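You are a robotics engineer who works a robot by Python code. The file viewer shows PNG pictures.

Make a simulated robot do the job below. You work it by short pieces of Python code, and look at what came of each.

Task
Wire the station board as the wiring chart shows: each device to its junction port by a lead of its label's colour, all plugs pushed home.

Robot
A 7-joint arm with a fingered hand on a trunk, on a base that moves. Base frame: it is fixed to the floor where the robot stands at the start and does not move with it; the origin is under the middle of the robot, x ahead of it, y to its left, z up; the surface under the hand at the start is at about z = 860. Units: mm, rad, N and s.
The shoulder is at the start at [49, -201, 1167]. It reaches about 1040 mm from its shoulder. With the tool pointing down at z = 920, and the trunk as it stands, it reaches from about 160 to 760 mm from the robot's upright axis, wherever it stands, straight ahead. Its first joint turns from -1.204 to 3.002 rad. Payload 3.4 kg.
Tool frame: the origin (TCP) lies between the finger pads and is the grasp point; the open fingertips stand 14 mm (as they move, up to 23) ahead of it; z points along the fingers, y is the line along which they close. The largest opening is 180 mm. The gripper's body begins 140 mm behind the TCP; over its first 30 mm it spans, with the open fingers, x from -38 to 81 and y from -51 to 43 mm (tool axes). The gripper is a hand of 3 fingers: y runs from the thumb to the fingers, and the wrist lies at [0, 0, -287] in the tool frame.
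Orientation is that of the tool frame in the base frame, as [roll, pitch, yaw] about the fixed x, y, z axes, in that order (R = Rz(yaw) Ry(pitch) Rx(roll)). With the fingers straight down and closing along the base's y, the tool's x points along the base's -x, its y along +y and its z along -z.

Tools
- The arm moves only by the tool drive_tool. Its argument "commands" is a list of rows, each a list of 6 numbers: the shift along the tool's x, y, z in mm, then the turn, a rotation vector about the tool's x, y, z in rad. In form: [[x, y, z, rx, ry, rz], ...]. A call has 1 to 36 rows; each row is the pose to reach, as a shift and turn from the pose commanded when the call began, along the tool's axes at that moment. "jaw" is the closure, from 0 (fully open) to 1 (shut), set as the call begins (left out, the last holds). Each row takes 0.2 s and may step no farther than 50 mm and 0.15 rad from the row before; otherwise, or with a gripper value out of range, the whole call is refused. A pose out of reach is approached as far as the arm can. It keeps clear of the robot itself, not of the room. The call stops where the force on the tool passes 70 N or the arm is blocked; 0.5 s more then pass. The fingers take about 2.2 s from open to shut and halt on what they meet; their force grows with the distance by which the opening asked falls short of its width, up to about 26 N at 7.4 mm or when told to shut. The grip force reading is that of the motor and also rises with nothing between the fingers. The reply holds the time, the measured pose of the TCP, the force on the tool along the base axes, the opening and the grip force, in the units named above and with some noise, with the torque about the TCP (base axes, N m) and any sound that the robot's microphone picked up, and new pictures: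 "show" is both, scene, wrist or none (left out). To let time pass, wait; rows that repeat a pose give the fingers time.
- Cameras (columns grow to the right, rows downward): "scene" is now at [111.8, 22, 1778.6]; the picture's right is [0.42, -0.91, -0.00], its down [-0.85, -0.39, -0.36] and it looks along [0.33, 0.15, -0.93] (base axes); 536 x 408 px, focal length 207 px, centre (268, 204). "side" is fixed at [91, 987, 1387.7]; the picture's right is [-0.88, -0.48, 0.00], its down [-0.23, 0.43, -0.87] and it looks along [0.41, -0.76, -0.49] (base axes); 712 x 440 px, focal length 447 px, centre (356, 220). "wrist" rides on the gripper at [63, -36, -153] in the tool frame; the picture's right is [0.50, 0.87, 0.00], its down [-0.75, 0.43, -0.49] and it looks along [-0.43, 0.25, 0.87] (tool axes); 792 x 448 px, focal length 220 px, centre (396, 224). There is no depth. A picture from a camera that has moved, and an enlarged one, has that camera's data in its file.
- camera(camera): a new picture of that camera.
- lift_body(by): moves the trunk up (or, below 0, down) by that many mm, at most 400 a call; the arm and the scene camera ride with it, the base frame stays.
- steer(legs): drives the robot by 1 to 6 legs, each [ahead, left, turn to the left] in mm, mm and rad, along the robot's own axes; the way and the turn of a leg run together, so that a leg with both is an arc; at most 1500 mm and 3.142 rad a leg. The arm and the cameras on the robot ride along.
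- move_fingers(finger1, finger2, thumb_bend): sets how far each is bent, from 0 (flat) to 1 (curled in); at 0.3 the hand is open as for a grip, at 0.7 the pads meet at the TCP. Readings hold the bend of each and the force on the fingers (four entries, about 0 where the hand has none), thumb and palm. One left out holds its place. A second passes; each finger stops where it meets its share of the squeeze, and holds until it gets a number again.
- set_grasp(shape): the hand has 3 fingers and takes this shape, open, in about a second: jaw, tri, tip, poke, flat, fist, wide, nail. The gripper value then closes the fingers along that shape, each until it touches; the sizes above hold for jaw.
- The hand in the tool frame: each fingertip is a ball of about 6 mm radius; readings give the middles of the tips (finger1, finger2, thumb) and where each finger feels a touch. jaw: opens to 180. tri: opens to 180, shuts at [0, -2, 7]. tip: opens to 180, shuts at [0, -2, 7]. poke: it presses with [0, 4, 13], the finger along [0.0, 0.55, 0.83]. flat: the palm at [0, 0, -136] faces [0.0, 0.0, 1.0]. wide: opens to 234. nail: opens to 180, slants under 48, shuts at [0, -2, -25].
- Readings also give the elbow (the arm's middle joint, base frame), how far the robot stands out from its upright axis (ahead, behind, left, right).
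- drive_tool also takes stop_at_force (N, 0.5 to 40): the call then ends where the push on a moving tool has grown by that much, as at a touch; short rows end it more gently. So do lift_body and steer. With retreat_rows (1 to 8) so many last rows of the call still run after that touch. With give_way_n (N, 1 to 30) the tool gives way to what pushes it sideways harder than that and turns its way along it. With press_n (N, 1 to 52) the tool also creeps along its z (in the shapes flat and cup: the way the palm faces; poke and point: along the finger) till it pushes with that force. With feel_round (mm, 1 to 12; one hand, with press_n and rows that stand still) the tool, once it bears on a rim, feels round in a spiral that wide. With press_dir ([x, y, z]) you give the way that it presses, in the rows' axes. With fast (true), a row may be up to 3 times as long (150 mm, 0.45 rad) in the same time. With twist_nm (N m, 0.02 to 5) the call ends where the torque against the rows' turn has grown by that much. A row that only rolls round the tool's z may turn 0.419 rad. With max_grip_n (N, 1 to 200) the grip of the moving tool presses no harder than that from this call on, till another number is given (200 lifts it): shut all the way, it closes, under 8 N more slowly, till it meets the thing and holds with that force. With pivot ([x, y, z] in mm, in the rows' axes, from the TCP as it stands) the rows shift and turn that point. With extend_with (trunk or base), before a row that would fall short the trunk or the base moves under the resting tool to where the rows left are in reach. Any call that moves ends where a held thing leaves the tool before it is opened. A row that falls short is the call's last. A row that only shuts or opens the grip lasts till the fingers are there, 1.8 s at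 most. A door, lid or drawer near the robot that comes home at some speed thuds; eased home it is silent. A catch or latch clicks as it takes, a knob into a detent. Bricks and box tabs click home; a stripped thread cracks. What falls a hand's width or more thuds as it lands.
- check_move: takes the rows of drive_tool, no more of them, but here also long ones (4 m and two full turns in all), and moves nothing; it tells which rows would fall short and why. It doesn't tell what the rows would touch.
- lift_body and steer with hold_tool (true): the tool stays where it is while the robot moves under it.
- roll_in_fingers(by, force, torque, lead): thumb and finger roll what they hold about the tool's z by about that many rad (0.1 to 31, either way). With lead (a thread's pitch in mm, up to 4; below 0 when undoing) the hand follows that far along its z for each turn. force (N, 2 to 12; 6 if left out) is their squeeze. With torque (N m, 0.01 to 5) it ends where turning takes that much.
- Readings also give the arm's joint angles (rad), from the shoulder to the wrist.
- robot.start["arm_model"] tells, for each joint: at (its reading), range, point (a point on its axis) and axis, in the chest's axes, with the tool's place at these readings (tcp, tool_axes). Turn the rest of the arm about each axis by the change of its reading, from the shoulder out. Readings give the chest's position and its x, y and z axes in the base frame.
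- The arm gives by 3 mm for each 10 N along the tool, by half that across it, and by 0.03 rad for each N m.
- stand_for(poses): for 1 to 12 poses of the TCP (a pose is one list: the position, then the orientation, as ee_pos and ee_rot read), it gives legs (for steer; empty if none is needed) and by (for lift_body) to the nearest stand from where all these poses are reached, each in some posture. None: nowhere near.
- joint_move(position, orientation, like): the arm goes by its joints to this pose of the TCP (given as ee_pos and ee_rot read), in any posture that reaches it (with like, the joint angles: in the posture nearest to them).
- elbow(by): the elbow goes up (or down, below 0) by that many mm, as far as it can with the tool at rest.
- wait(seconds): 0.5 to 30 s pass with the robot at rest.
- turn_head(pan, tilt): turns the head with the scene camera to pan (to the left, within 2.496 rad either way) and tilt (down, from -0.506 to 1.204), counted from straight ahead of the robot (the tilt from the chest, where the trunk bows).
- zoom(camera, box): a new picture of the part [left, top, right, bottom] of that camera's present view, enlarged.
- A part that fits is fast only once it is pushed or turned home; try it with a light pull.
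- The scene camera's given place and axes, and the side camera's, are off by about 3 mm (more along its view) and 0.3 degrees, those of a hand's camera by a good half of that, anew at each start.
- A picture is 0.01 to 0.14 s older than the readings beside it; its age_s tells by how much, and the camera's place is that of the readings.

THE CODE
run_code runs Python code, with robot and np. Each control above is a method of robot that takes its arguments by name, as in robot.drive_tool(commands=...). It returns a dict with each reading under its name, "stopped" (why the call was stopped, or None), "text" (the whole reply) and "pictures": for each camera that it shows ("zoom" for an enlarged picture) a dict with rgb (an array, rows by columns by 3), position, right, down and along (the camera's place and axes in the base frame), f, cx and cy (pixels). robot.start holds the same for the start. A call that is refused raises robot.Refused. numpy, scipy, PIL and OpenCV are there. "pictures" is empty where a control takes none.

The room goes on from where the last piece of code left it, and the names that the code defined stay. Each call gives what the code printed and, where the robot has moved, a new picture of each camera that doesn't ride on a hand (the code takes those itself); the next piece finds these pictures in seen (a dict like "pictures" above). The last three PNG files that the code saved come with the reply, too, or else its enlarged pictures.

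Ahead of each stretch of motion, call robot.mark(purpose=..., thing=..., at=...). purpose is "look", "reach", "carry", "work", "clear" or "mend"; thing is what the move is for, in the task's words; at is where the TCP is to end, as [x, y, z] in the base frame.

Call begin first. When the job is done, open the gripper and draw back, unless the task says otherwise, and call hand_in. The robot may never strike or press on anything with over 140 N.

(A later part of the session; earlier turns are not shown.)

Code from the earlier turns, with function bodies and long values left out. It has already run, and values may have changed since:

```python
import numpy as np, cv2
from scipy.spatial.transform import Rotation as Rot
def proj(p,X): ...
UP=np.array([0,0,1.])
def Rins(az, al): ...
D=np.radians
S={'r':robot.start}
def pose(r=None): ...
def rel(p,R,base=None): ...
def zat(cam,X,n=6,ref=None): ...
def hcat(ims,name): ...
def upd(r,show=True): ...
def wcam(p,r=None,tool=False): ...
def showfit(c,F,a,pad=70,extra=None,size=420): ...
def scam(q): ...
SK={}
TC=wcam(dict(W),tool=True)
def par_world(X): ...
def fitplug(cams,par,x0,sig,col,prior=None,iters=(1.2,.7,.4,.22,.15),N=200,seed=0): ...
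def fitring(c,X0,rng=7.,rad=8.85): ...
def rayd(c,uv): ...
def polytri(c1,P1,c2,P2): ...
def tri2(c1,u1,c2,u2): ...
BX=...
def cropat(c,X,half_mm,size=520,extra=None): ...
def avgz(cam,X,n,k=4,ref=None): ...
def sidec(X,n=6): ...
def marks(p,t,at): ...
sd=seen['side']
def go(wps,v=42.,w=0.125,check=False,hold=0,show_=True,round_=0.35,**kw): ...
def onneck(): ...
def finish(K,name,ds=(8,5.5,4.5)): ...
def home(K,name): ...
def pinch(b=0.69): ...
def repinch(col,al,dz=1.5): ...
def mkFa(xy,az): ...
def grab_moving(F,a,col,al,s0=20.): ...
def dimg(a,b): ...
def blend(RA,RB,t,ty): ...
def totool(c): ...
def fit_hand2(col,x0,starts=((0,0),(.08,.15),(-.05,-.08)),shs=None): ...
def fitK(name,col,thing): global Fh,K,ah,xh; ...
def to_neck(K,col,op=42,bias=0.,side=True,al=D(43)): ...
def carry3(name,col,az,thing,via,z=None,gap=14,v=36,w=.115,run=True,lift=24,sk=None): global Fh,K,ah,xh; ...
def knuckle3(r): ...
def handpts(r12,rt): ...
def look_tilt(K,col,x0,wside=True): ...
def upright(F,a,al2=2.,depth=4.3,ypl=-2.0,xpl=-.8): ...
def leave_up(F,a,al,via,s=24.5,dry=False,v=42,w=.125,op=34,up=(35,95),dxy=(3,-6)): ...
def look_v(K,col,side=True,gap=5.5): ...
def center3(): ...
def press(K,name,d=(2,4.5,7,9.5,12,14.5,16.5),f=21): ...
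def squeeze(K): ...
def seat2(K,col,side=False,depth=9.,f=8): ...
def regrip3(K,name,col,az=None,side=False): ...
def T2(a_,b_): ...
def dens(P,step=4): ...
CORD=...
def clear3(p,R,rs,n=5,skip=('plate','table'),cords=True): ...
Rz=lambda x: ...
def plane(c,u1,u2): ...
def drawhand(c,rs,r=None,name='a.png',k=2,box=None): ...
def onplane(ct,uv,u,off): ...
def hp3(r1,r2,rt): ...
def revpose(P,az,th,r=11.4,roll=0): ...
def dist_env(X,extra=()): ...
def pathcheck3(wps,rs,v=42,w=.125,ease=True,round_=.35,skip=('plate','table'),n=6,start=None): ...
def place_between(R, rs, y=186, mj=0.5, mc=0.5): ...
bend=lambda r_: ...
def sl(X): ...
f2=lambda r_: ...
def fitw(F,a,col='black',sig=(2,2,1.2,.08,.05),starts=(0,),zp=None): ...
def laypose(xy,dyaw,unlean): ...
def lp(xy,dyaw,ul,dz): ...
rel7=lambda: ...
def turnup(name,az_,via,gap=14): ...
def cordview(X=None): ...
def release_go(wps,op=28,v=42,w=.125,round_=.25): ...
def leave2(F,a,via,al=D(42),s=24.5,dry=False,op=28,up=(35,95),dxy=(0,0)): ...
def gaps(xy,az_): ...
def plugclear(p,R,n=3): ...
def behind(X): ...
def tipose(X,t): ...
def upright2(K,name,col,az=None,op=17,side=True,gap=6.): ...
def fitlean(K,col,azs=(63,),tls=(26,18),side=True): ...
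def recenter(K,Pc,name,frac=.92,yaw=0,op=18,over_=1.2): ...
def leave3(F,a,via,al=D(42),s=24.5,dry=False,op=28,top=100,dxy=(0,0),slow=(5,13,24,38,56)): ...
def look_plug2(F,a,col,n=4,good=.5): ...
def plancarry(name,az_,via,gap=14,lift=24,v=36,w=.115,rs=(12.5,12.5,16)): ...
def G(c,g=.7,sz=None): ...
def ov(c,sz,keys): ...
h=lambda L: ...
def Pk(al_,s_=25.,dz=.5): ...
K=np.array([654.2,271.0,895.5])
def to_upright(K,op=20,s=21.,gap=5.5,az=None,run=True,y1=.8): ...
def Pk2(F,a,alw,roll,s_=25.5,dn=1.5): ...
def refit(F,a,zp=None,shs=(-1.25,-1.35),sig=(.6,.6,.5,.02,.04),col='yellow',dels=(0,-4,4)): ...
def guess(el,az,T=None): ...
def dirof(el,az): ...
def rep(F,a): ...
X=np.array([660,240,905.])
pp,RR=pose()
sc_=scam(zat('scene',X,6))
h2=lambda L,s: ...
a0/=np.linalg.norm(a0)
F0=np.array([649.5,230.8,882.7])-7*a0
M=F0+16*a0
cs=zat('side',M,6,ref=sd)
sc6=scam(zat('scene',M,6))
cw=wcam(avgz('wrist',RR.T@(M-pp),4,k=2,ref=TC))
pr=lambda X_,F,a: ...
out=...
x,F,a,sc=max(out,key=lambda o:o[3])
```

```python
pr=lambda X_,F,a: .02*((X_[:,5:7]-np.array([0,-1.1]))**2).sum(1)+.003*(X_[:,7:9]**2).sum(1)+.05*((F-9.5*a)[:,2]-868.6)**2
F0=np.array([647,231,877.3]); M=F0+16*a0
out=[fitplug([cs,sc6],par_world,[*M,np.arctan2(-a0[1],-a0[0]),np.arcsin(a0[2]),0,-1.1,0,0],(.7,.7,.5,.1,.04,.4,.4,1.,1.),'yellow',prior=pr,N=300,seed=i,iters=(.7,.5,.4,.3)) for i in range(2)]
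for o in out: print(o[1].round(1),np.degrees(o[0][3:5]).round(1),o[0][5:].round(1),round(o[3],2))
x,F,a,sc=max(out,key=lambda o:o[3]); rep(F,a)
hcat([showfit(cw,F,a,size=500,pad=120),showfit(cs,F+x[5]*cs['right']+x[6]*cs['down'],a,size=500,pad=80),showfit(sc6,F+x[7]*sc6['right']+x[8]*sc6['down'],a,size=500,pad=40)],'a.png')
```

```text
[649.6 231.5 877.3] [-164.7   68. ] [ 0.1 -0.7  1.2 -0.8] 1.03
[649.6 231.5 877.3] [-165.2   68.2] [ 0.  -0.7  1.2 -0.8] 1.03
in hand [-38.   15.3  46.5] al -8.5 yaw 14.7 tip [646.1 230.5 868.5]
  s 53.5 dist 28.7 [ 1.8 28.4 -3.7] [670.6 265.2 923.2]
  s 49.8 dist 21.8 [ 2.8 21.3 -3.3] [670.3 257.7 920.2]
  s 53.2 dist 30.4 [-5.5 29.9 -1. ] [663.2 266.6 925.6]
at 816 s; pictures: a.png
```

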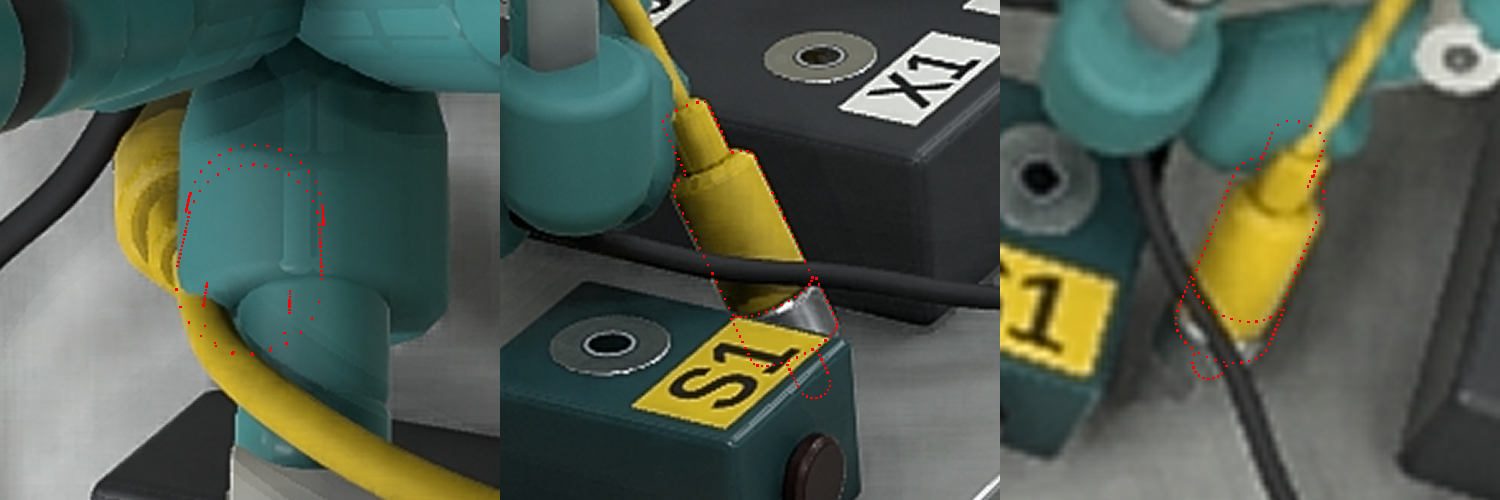

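```python
ry=np.array(cs['position'])-(F+16*a); ry/=np.linalg.norm(ry)
ims=[]
for t in (4,7,10):
    ims.append(showfit(cw,F+t*ry,a,size=520,pad=200))
hcat(ims,'a.png'); print(ry)
K1,s1=fitring(sc6,SK['S1'],9); print(K1,s1)
```

```text
[-0.53  0.71  0.47]
[653.8 266.  895.5] 1.0436692237854004
at 816 s; pictures: a.png
```

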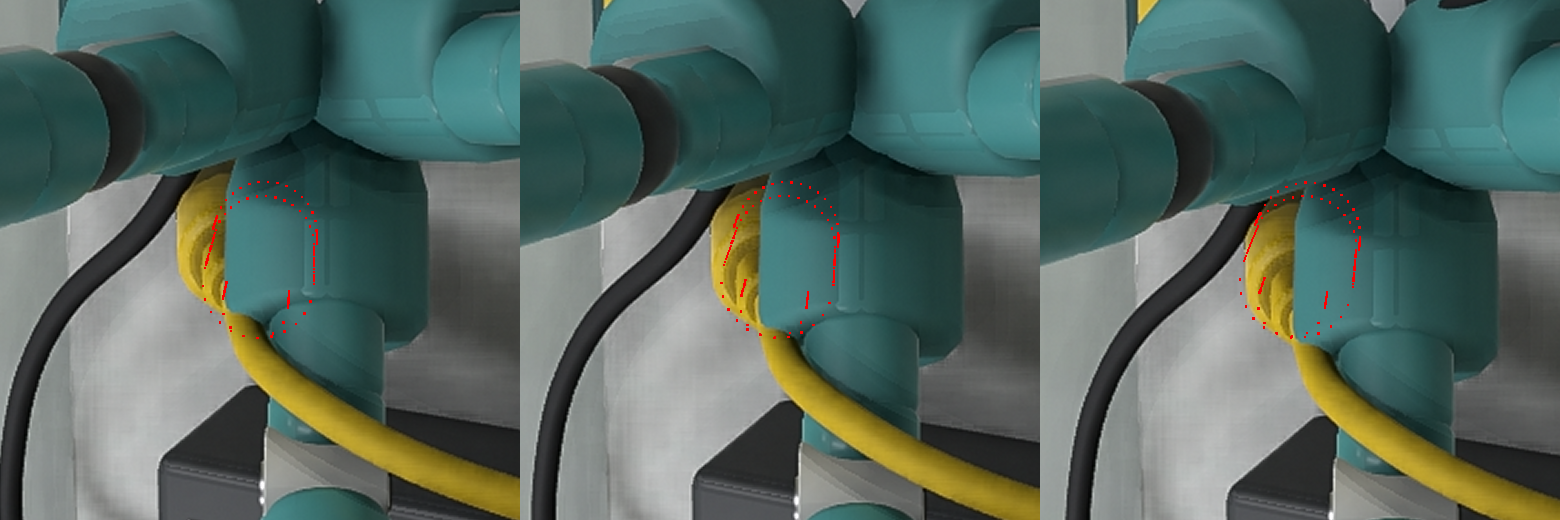

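```python
F=F+9*ry; Fl,al_l=F.copy(),a.copy(); print(F,a,'neck top',F+41*a)
CORD['cY1']=np.array([[734,311,954],[733,311,968],[726,314,972],[714.5,313,963.5],[705.5,307.7,953.7],[692,296,938],[677,282,924],[658,261,908],[641,243,897],[626,227,891],[611,202,883],[609,168,880]],float)
print(np.round(CORD['cX2']).tolist())
cwf=wcam(robot.camera(camera='wrist')['pictures']['wrist']); csf=sidec(np.array([700,190,930.]),4)
ov(cwf,2,['cY1','cX2','cX10']).save('a.png'); ov(csf,2,['cY1','cX2','cX10']).save('b.png')
pp,RR=pose(); cX9_=CORD.pop('cX9')
for tl in (25,15,8,0):
    R=Rins(D(157),-D(tl)); p=np.array([661.5,242.5,922.])-R@np.array([0,0,7.]); print(tl,clear3(p,R,(7.5,7.5,15),6))
CORD['cX9']=cX9_
```

```text
[644.8  237.83 881.51] [0.36 0.1  0.93] neck top [659.58 241.88 919.54]
[[679, 145, 941], [680, 150, 953], [686, 166, 951], [698, 184, 942], [714, 198, 930], [728, 208, 917], [737, 217, 901], [737, 226, 884], [720, 244, 871]]
25 [(10.5, 'cX2@44', 'f2_9'), (12.5, 'cY1@128', 'f1_0'), (19.9, 'S1', 'f1_0'), (20.4, 'chart', 'wrist'), (26.4, 'J', 'f2_2'), (34.0, 'Y1', 'f1_5')]
15 [(12.9, 'cY1@128', 'f1_0'), (19.2, 'cX2@44', 'f2_8'), (20.5, 'S1', 'f1_0'), (27.9, 'J', 'f2_1'), (37.2, 'Y1', 'f1_5'), (37.7, 'cX10@292', 'th_0')]
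8 [(13.1, 'cY1@140', 'th_0'), (21.0, 'S1', 'f1_0'), (25.0, 'cX2@44', 'f2_7'), (28.8, 'J', 'f2_1'), (37.2, 'cX10@292', 'th_0'), (39.5, 'Y1', 'f1_5')]
0 [(11.3, 'cY1@140', 'th_0'), (21.1, 'S1', 'th_0'), (29.6, 'J', 'f2_0'), (30.7, 'cX2@48', 'f2_6'), (36.7, 'cX10@292', 'th_0'), (41.7, 'Y1', 'f1_4')]
at 816 s; pictures: a.png, b.png
```

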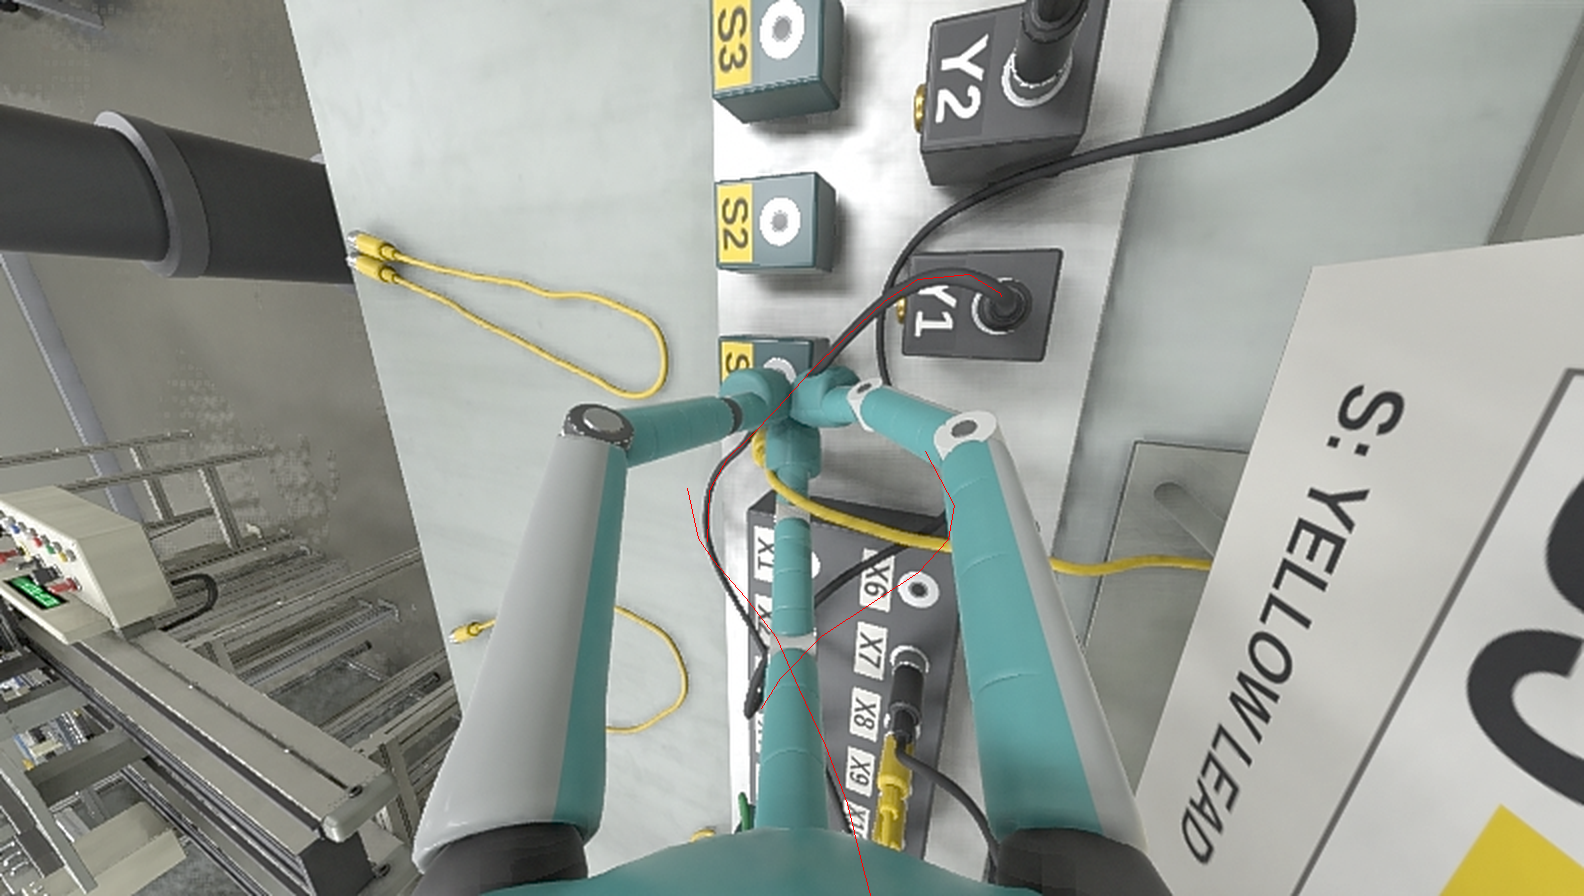

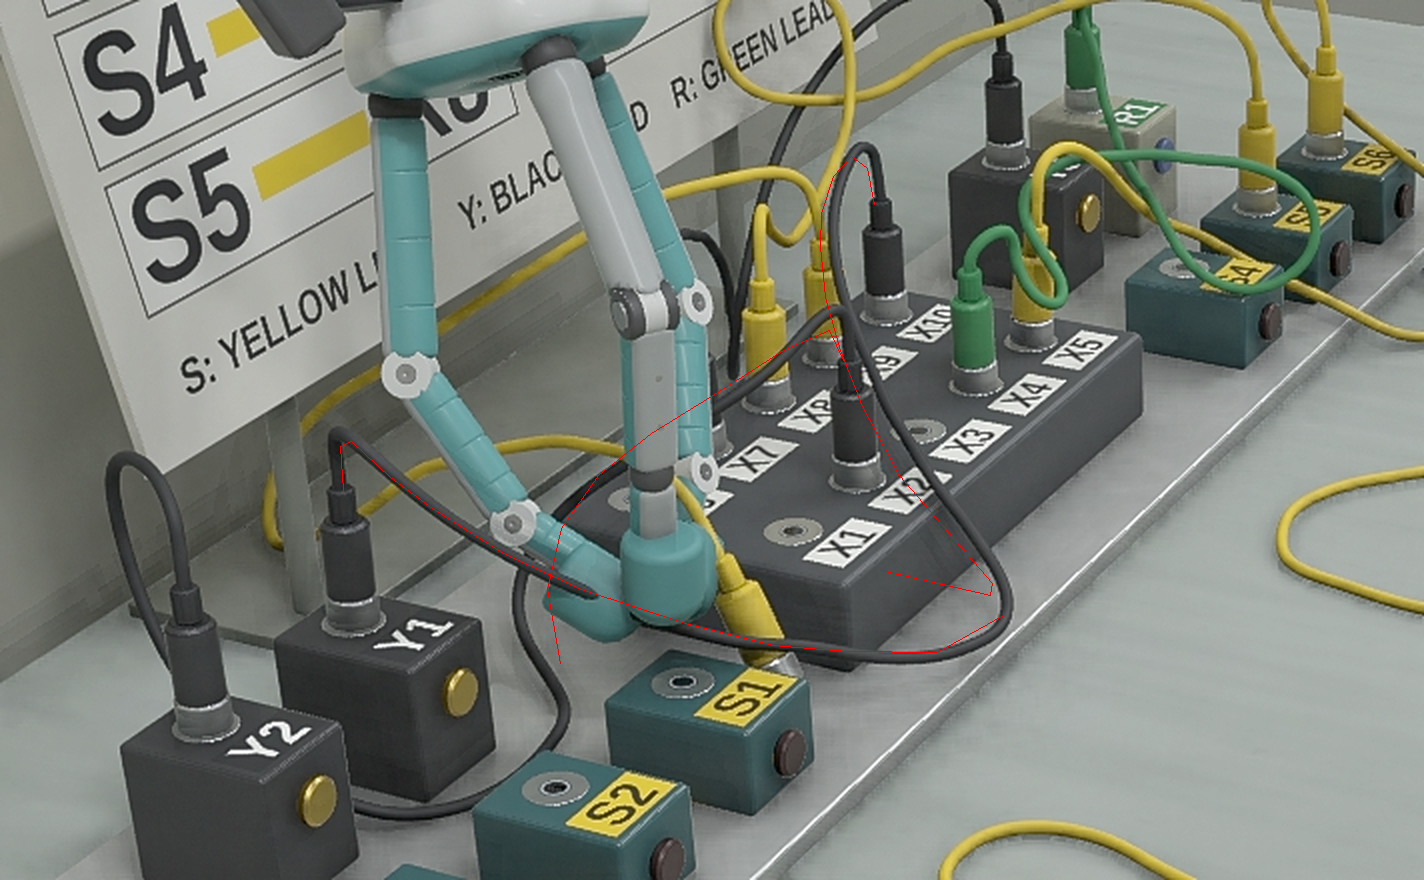

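```python
R=Rins(D(157),-D(12)); p=np.array([662.5,243.,925.5])-R@np.array([0,0,7.]); pp,RR=pose()
marks('mend','catch the hanging yellow plug by its neck',p)
r=upd(robot.move_fingers(finger1=bend(7.6),finger2=bend(7.6),thumb_bend=bend(15.5)))
wps=[(pp*.5+p*.5+np.array([2.5,0,0]),blend(RR,R,.6,.6)),(p,R)]
r=go(wps,v=4.5,w=.06)
X=np.array([660,240,910.]); pp,RR=pose(); cs=sidec(X,6); cw=wcam(zat('wrist',RR.T@(X-pp),3,ref=TC)); sc_=scam(zat('scene',X,6))
hcat([cropat(cw,X,50,650),cropat(cs,X,50,650),cropat(sc_,X,50,650)],'a.png')
```

```text
t 817.2 stop: None | p [672.1, 262.5, 925.9] F [-0.7, 0.0, -0.4] M [0.0, 0.0, 0.01] open 7.4 grip 0.0 
   ff [0.1, 0.1, 0.1, 0.1, 0.0, 0.0] tips [[7.9, 4.4, 8.1], [-6.1, 4.0, 7.6], [-0.4, -16.8, 8.0]] q [1.429, 0.34, -1.646, 1.079, 1.911, -1.555, 1.185]
   >> ['mean force: [-0.06, -0.01, -0.19]', 'stops so far: 1']
t 819.0 stop: None | p [664.5, 243.3, 933.2] F [-0.8, 0.3, -0.4] M [0.0, 0.01, -0.01] open 7.4 grip 0.1 
   ff [0.0, 0.0, 0.0, 0.0, 0.0, 0.0] tips [[7.9, 4.4, 8.1], [-6.1, 4.0, 7.6], [-0.4, -16.8, 8.0]] q [1.491, 0.485, -1.719, 1.459, 1.723, -1.424, 1.353]
   >> ["joints allow a turn about the tool's z of: [1.92, -4.363]", 'stops so far: 1']
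at 819 s; pictures: scene, side, a.png
```

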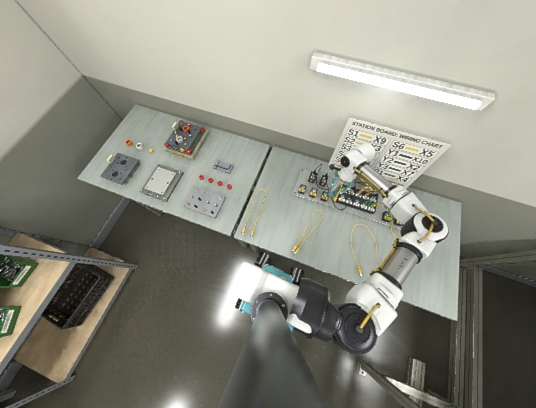

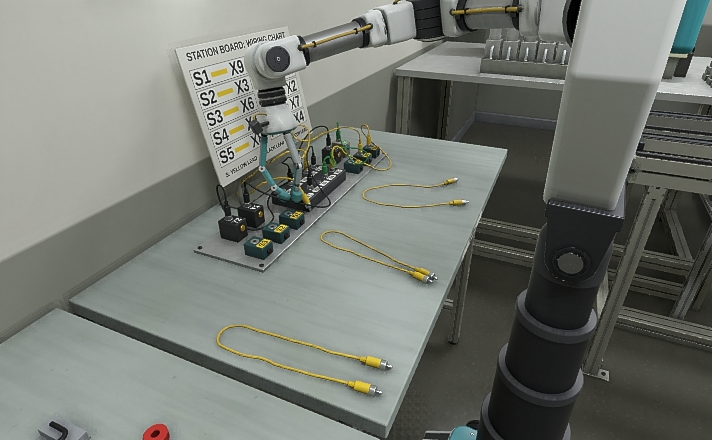

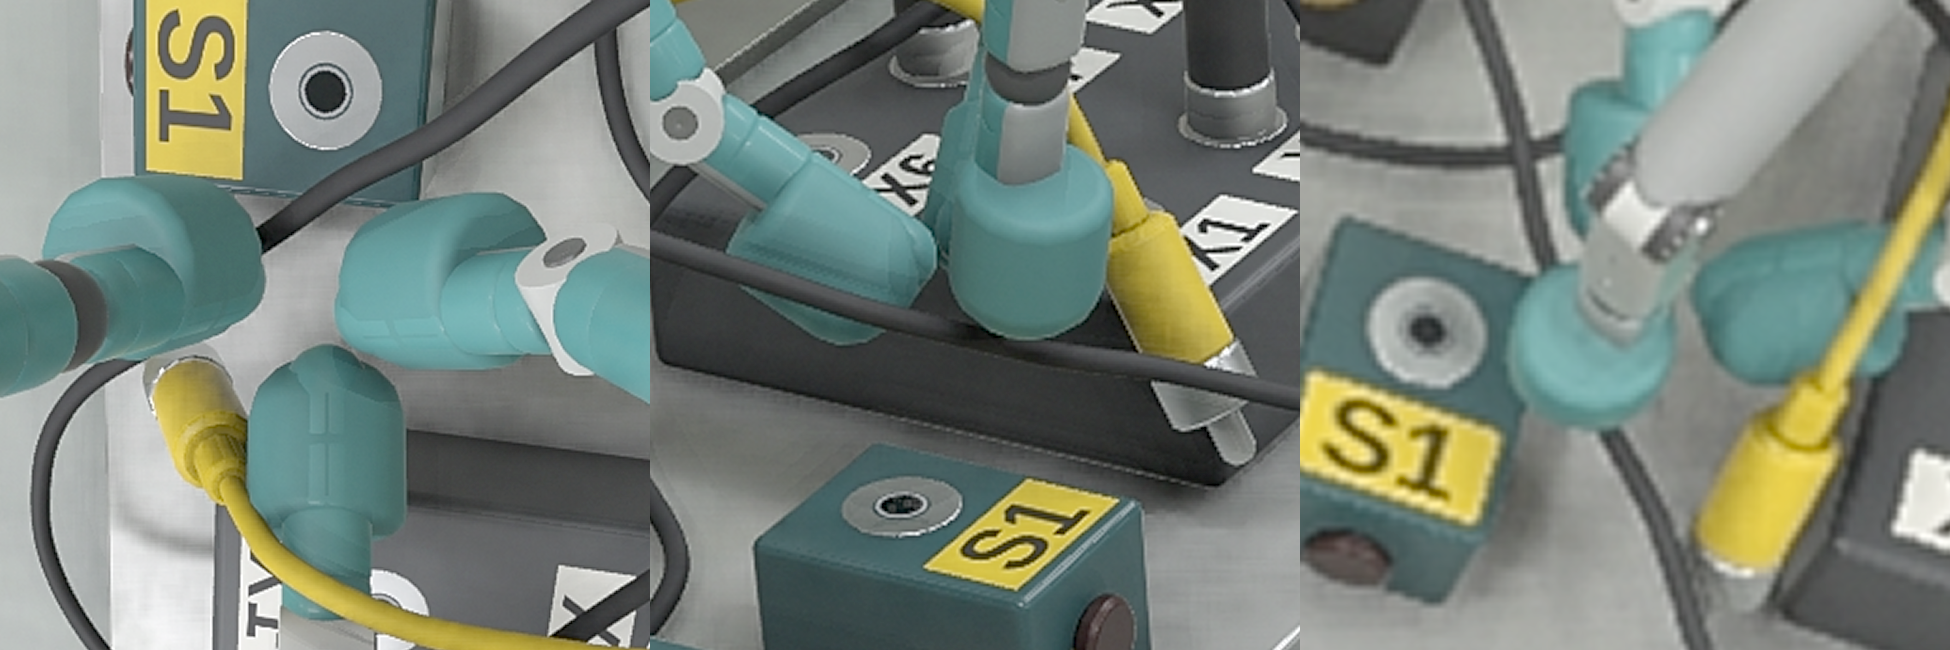

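```python
def fitfree(F,a,cams=None,shs=(0,-1.1),sig=(1.,1.,1.,.12,.05),n=3,col='yellow',it=(.8,.55,.4,.25),scene=False):
    pp,RR=pose(); M=F+18*a; cw=wcam(avgz('wrist',RR.T@(M-pp),4,k=2,ref=TC)); cs=zat('side',M,6,ref=sd); cs['shift']=5
    pr=lambda X_,F,a: .02*((X_[:,5:7]-np.array(shs))**2).sum(1)
    out=[fitplug([cw,cs],par_world,[*(F+16*a),np.arctan2(-a[1],-a[0]),np.arcsin(a[2]),*shs],(*sig,.4,.4),col,prior=pr,N=280,seed=i,iters=it) for i in range(n)]
    x,F,a,sc=max(out,key=lambda o:o[3]); print(F.round(1),np.degrees(x[3:5]).round(1),x[5:].round(1),[round(o[3],2) for o in out])
    hcat([showfit(cw,F,a,size=600,pad=150),showfit(cs,F+x[5]*cs['right']+x[6]*cs['down'],a,size=600,pad=100)],'a.png'); rep(F,a); return F,a
cwf=wcam(robot.camera(camera='wrist')['pictures']['wrist']); csf=sidec(np.array([670,240,920.]),5)
G(cwf,sz=2).save('b.png'); G(csf,sz=2).save('c.png')
# rough: pin tip and neck top from the crops
def crop_px(c,X,half,size,u):
    k=c['f']/((X-np.array(c['position']))@np.array(c['along'])); return proj(c,X)+ (np.array(u)/size-.5)*2*half*k
```

```text
at 819 s; pictures: b.png, c.png
```

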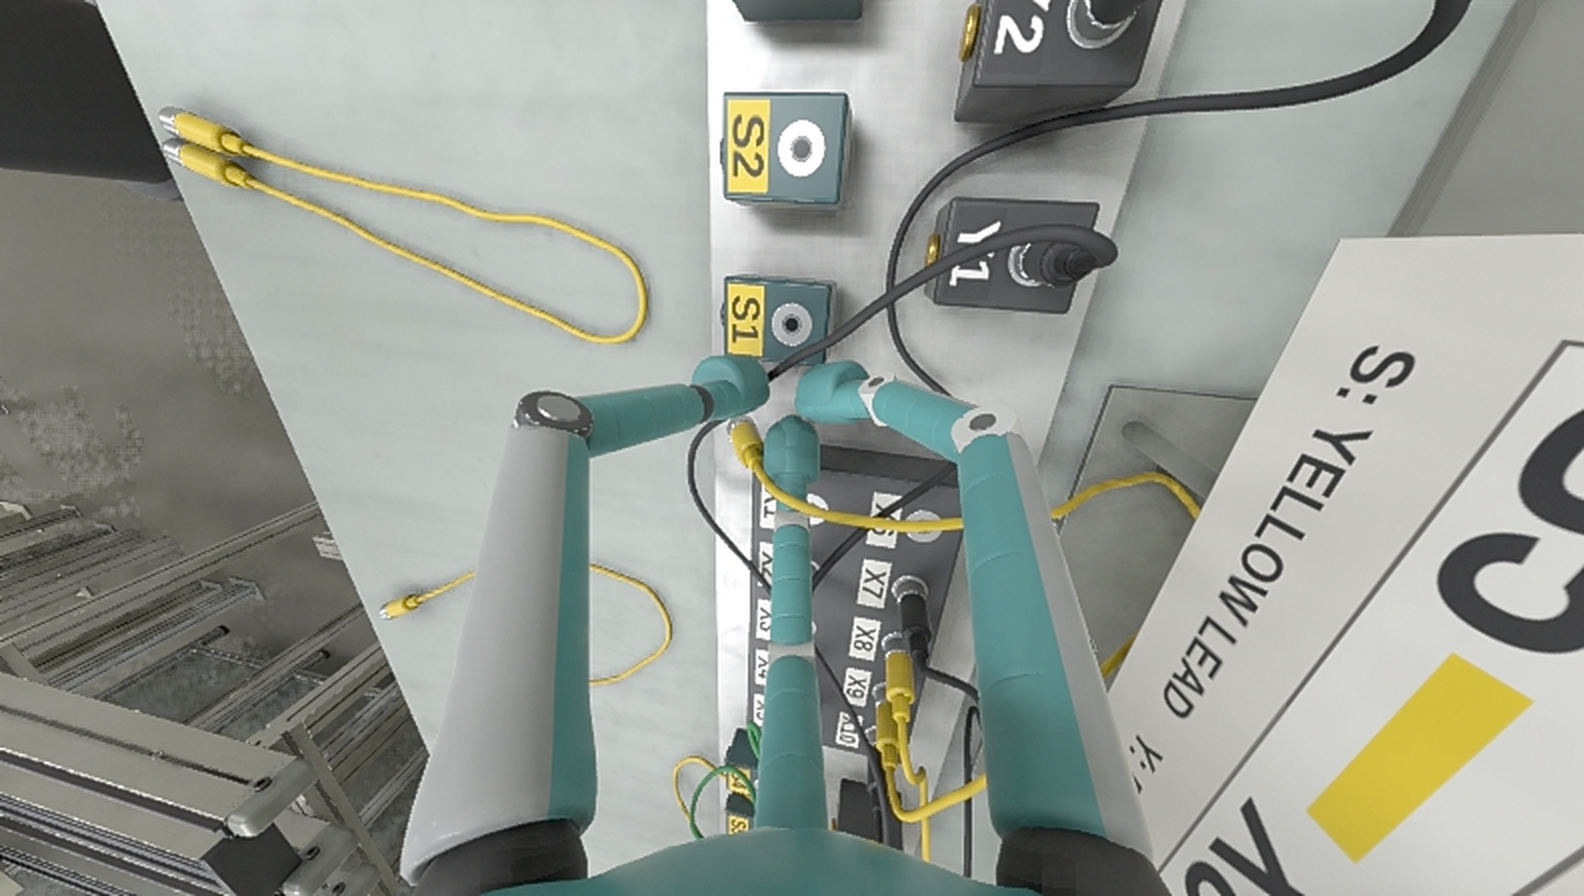

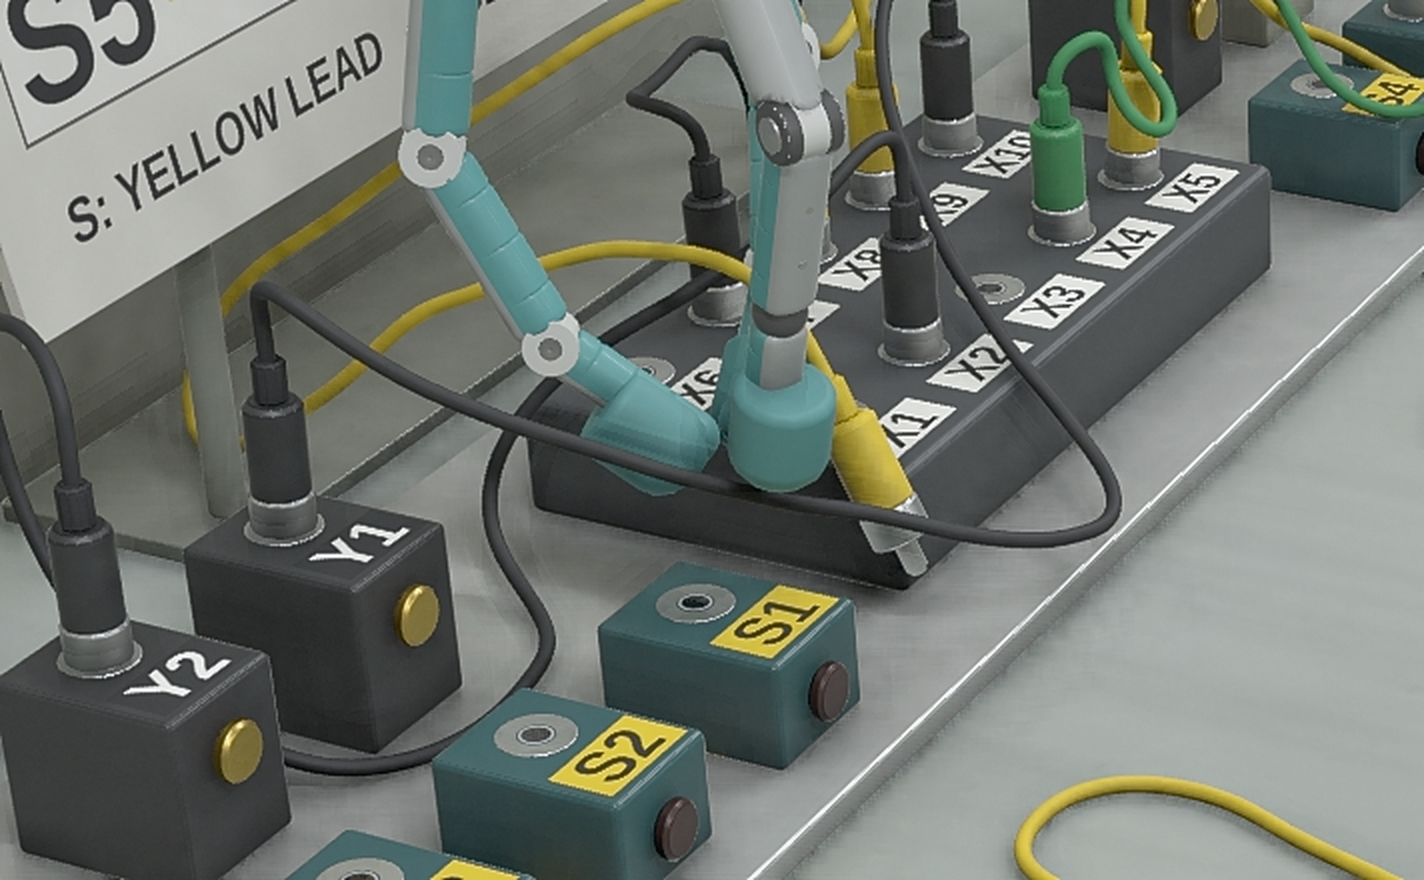

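```python
nt,e1=tri2(cwf,(753/2,468/2),csf,(833/2,378/2)); cl,e2=tri2(cwf,(742/2,432/2),csf,(882/2,498/2)); print(nt,e1,cl,e2)
a0=(nt-cl)/np.linalg.norm(nt-cl); F,a=fitfree(nt-41*a0,a0)
print('yellow'); o=polytri(cwf,h2([(762,482),(785,503),(820,517),(870,524),(920,527),(960,523)],2),csf,h2([(833,378),(812,340),(785,300),(745,270),(700,253),(640,246),(580,250),(545,262),(480,290),(420,315),(370,360)],2))
print('black'); o=polytri(cwf,h2([(1040,235),(980,250),(920,282),(860,322),(820,347),(775,373),(710,425),(692,465)],2),csf,h2([(265,290),(330,328),(420,383),(500,422),(600,457),(700,483),(800,503),(900,522),(980,538),(1060,537),(1108,515)],2))
```

```text
[649.83 217.13 929.47] 1.2076168845336694 [636.32 219.93 902.28] 1.8913218288419194
[633.6 217.6 891. ] [183.3  63.6] [ 0.2 -1.2] [1.09, 1.09, 1.09]
in hand [-35.6  -8.9  45.3] al 11.6 yaw 11.2 tip [629.3 217.4 882.5]
  s 46.8 dist 35.5 [15.6 30.7 -8.6] [670.  249.5 924.3]
  s 44.5 dist 21.8 [10.9 18.  -5.9] [664.2 236.8 925. ]
  s 41.1 dist 31.7 [-4.1 31.4  1.2] [647.7 250.1 929. ]
yellow
(381.0, 241.0) [[654.5, 211.4, 928.5, -0.0], [660.0, 227.5, 956.2, 0.0]]
(392.5, 251.5) [[668.5, 218.1, 951.7, 0.0]]
(410.0, 258.5) [[682.1, 216.5, 953.5, 0.0]]
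(435.0, 262.0) [[700.1, 217.6, 952.7, 0.1]]
(460.0, 263.5) [[718.0, 218.0, 948.4, 0.1]]
(480.0, 261.5) [[733.0, 219.0, 941.4, 0.0]]
black
(520.0, 117.5) [[719.9, 313.0, 970.1, -0.1]]
(490.0, 125.0) [[709.4, 308.7, 962.8, -0.2]]
(460.0, 141.0) [[698.0, 299.0, 950.5, -0.0]]
(430.0, 161.0) [[683.0, 283.6, 936.2, -0.1]]
(410.0, 173.5) [[670.1, 271.4, 927.2, -0.2]]
(387.5, 186.5) [[652.7, 256.3, 918.1, -0.3]]
(355.0, 212.5) [[619.6, 219.4, 898.4, -0.1]]
(346.0, 232.5) [[606.1, 188.1, 885.6, -0.2]]
at 819 s; pictures: a.png
```

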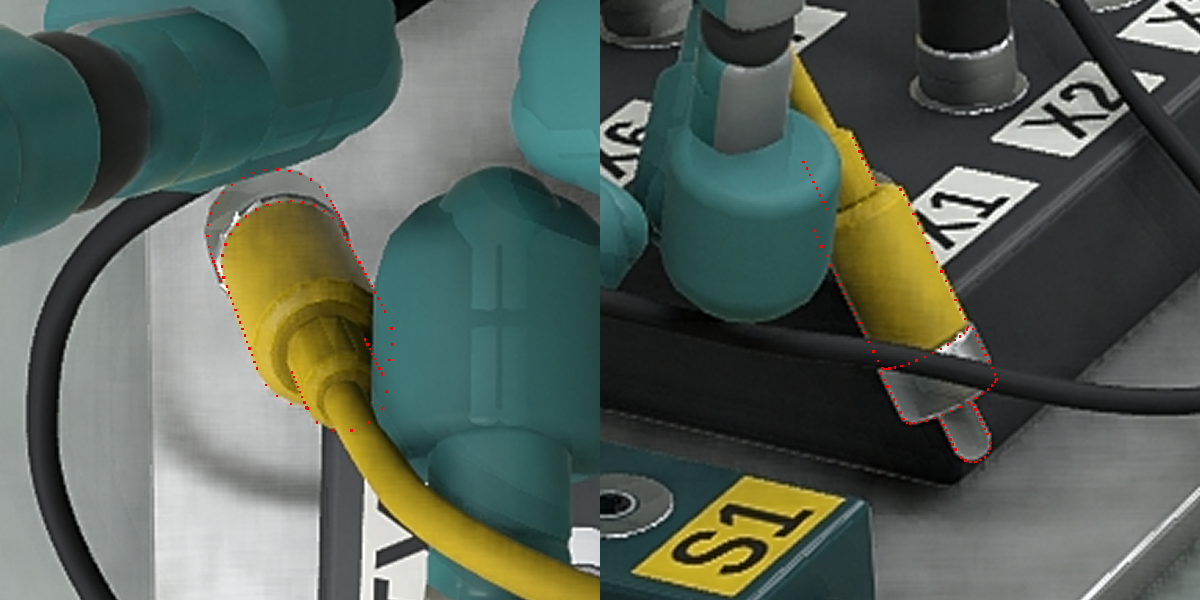

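```python
CORD['cY1']=np.array([[734,311,954],[733,311,968],[727,313,974],[720,313,970],[709,308.7,963],[698,299,950.5],[683,283.6,936],[670,271,927],[653,256,918],[620,219,898],[606,188,886]],float)
CORD['cX9']=np.array([[740,69,941],[742,72,962],[755,85,968],[790,130,945],[830,170,910],[840,200,885],[800,222,900],[770,222,920]],float)
pp,RR=pose(); tip=F-9.5*a; off_=pp-tip; Kt=np.array([653.,272.,895.5])
wps=[(np.array(t_)+off_,RR) for t_ in ([627,219,902],[628,232,917],[636,262,915],[647,272,903])]
pathcheck3(wps,(7.6,7.6,16),v=9,w=.06)
marks('mend','hanging yellow plug to S1',wps[-1][0])
r=go(wps,v=9,w=.06,hold=2)
p1,R1=pose(); F,a=fitfree(F+p1-pp,a,sig=(1.5,1.5,1.5,.15,.06))
X=np.array([660,268,920.]); cs=sidec(X,6); G(cs,sz=2).save('b.png')
```

```text
12 rows; [(-3.0, 'cY1@40', 'f1_4', 0.97), (19.8, 'plugY1', 'f1_5', 0.97), (25.3, 'cX2@48', 'f2_7', 0.0), (27.0, 'S1', 'f1_0', 0.0), (34.3, 'Y1', 'f1_0', 0.97), (34.5, 'J', 'f2_1', 0.0)] every row is in reach
t 822.2 stop: None | p [680.9, 297.4, 953.4] F [-0.9, 0.4, -0.7] M [0.01, -0.01, -0.03] open 7.3 grip 0.0 
   ff [0.0, 0.1, 0.1, 0.1, 0.1, 0.0] tips [[6.9, 3.6, 7.2], [-6.1, 4.0, 7.6], [-0.4, -16.8, 8.0]] q [1.506, 0.353, -1.691, 1.337, 1.747, -1.461, 1.368]
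   >> ['mean force: [-0.17, 0.02, 0.0]', "joints allow a turn about the tool's z of: [1.92, -4.363]", 'stops so far: 1']
[655.7 276.1 909.5] [-191.2   63.4] [-0.4 -0.8] [0.85, 0.58, 0.85]
in hand [-29.3  -5.   46.2] al 13.7 yaw 5.0 tip [651.5 276.9 901. ]
  s 43.0 dist 32.5 [10.8 30.6 -2.4] [685.4 302.9 945.6]
  s 41.5 dist 19.6 [ 6.7 18.4 -1.5] [680.6 290.9 945.1]
  s 36.8 dist 32.9 [-7.8 31.2  6.9] [664.1 304.1 949.2]
at 823 s; pictures: scene, side, a.png, b.png
```

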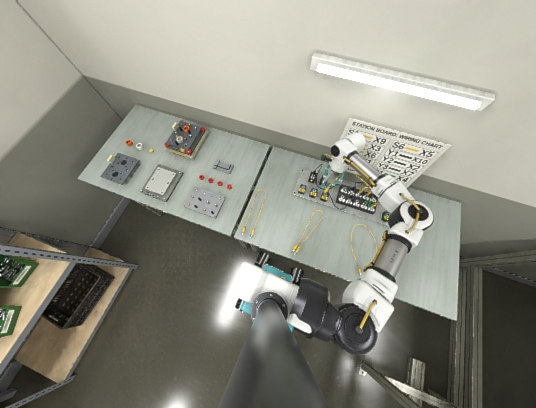

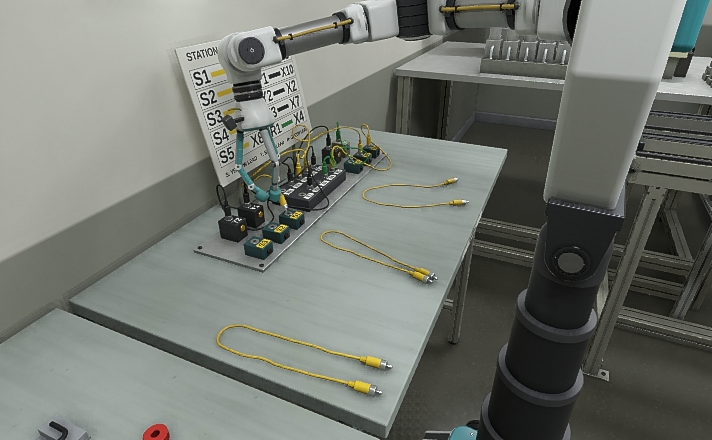

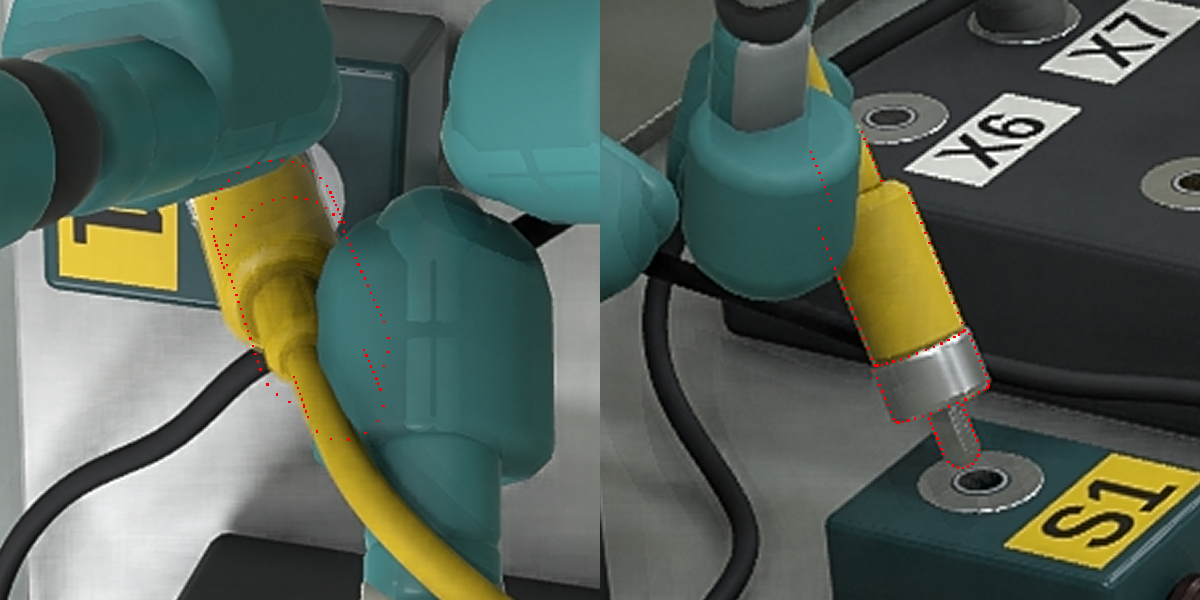

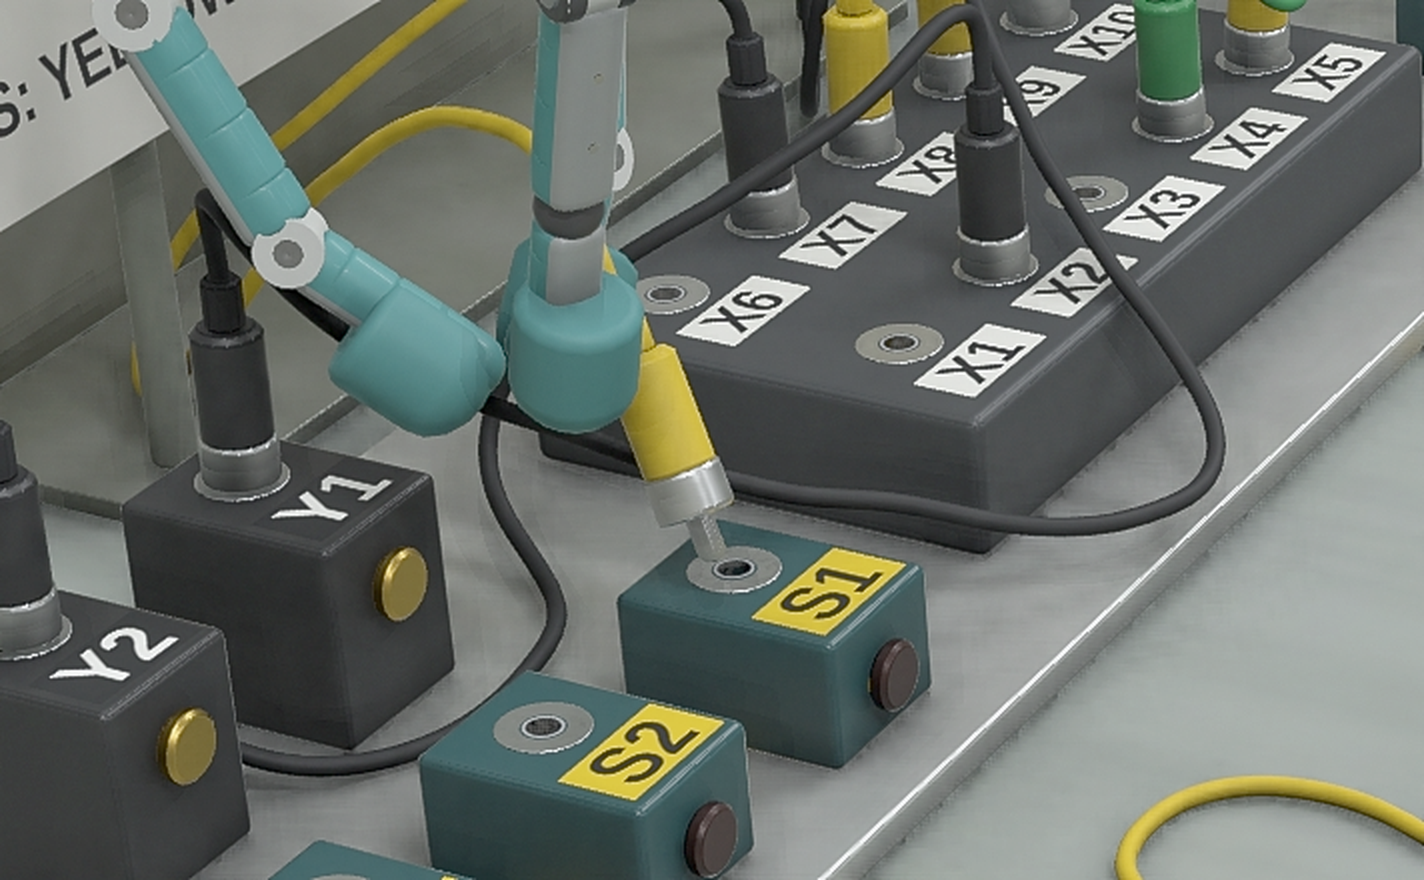

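```python
F,a=fitfree(F+5*ry,a,sig=(.5,.5,.5,.08,.03),it=(.45,.35,.25,.2))
cs=zat('side',K,6,ref=sd); Ks,s2=fitring(cs,K,6); pp,RR=pose()
ck=wcam(avgz('wrist',RR.T@(SK['S2']-pp),6,k=2,ref=TC)); K2,s1=fitring(ck,SK['S2'],6); K2s,s3=fitring(zat('side',SK['S2'],6,ref=sd),SK['S2'],6)
print('S1 side',Ks,'S2 wrist',K2,s1,'S2 side',K2s,'-> S1 in wrist frame',Ks+K2-K2s)
```

```text
[651.8 283.5 913. ] [167.3  64.3] [-0.4 -1. ] [0.98, 0.97, 0.97]
in hand [-24.  -12.   44.2] al 12.8 yaw 4.2 tip [647.8 284.4 904.4]
  s 41.7 dist 28.8 [15.9 23.4 -5. ] [685.4 302.9 945.6]
  s 40.5 dist 16.7 [11.7 11.2 -4.3] [680.6 290.9 945.1]
  s 35.9 dist 24.5 [-2.9 24.   3.9] [664.1 304.1 949.2]
S1 side [654.6 270.6 895.5] S2 wrist [647.78 337.01 895.5 ] 1.3202167749404907 S2 side [649.78 336.01 895.5 ] -> S1 in wrist frame [652.6 271.6 895.5]
at 823 s; pictures: a.png
```

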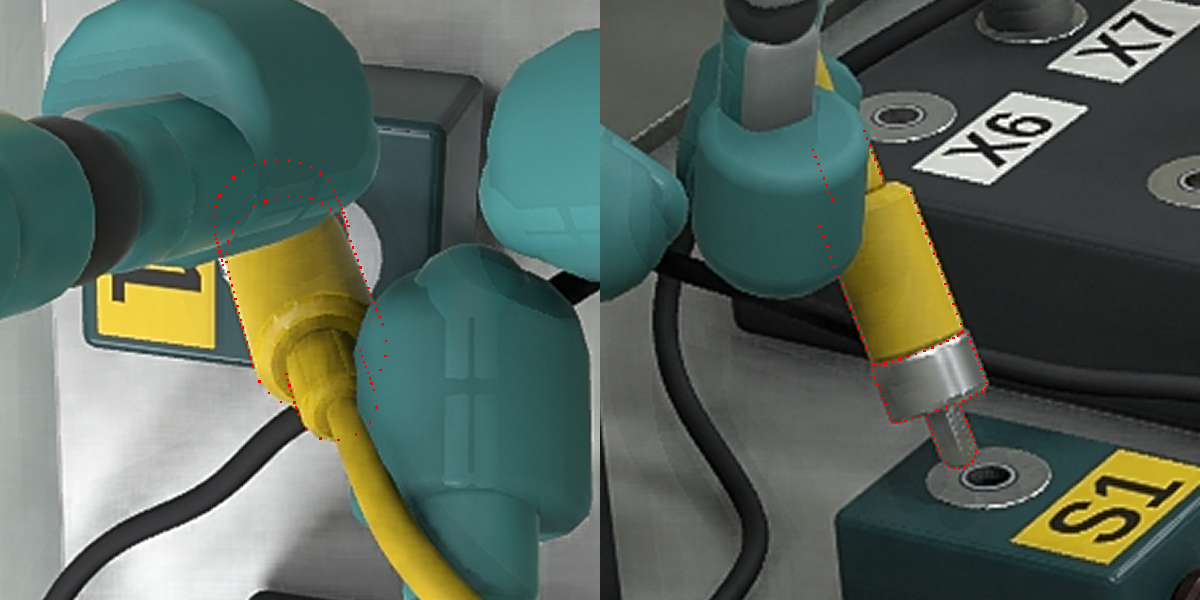

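```python
pp,RR=pose(); NOT=np.array([-21.,8.,-19.]); print('notch now',pp+RR@NOT, 'neck top',F+41*a)
def Rt(az,tl,back=0):
    R=Rins(D(az),-D(back)); d=np.array([np.cos(D(az-60)),np.sin(D(az-60)),0]); return Rot.from_rotvec(np.cross(UP,d)*D(tl)).as_matrix()@R
for az_,tl,bk in ((157,0,12),(157,25,0),(140,25,0),(127,25,0),(115,25,0),(127,15,0),(127,0,0)):
    R=Rt(az_,tl,bk); V=np.array([668.,272.,941.]); p=V-R@np.array([0,4,7.]); f2d=R@np.array([-.866*28,.5*28,-28.]); 
    print(az_,tl,'slope %.0f'%np.degrees(np.arcsin(f2d[2]/np.linalg.norm(f2d))),clear3(p,R,(7.6,7.6,16),4),robot.check_move(commands=[[float(x) for x in rel(p,R)]])['text'][:12])
```

```text
notch now [683.66 273.49 970.33] neck top [669.14 279.6  949.92]
157 0 slope 38 [(3.2, 'cY1@100', 'f1_0'), (33.7, 'plugY1', 'f1_6'), (40.0, 'S1', 'f2_0'), (41.6, 'Y1', 'f1_2')] every row is
157 25 slope 70 [(1.1, 'cY1@100', 'f1_0'), (33.9, 'plugY1', 'f1_7'), (35.8, 'S1', 'th_0'), (39.2, 'Y1', 'f1_2')] every row is
140 25 slope 70 [(-2.5, 'cY1@60', 'f1_5'), (25.1, 'plugY1', 'f1_8'), (35.8, 'S1', 'th_0'), (36.8, 'Y1', 'f1_2')] every row is
127 25 slope 70 [(-0.1, 'cY1@100', 'f1_0'), (23.1, 'plugY1', 'f1_8'), (35.8, 'S1', 'th_0'), (35.9, 'Y1', 'f1_2')] every row is
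115 25 slope 70 [(-0.1, 'cY1@100', 'f1_0'), (26.2, 'plugY1', 'f1_8'), (35.8, 'S1', 'th_0'), (35.9, 'Y1', 'f1_2')] every row is
127 15 slope 60 [(0.6, 'cY1@100', 'f1_0'), (30.8, 'plugY1', 'f1_7'), (37.4, 'S1', 'th_0'), (38.4, 'Y1', 'f1_2')] every row is
127 0 slope 45 [(2.0, 'cY1@100', 'f1_0'), (39.9, 'plugY1', 'f1_5'), (40.0, 'S1', 'f2_0'), (41.1, 'Y1', 'f1_1')] every row is
at 823 s; pictures: scene, side
```

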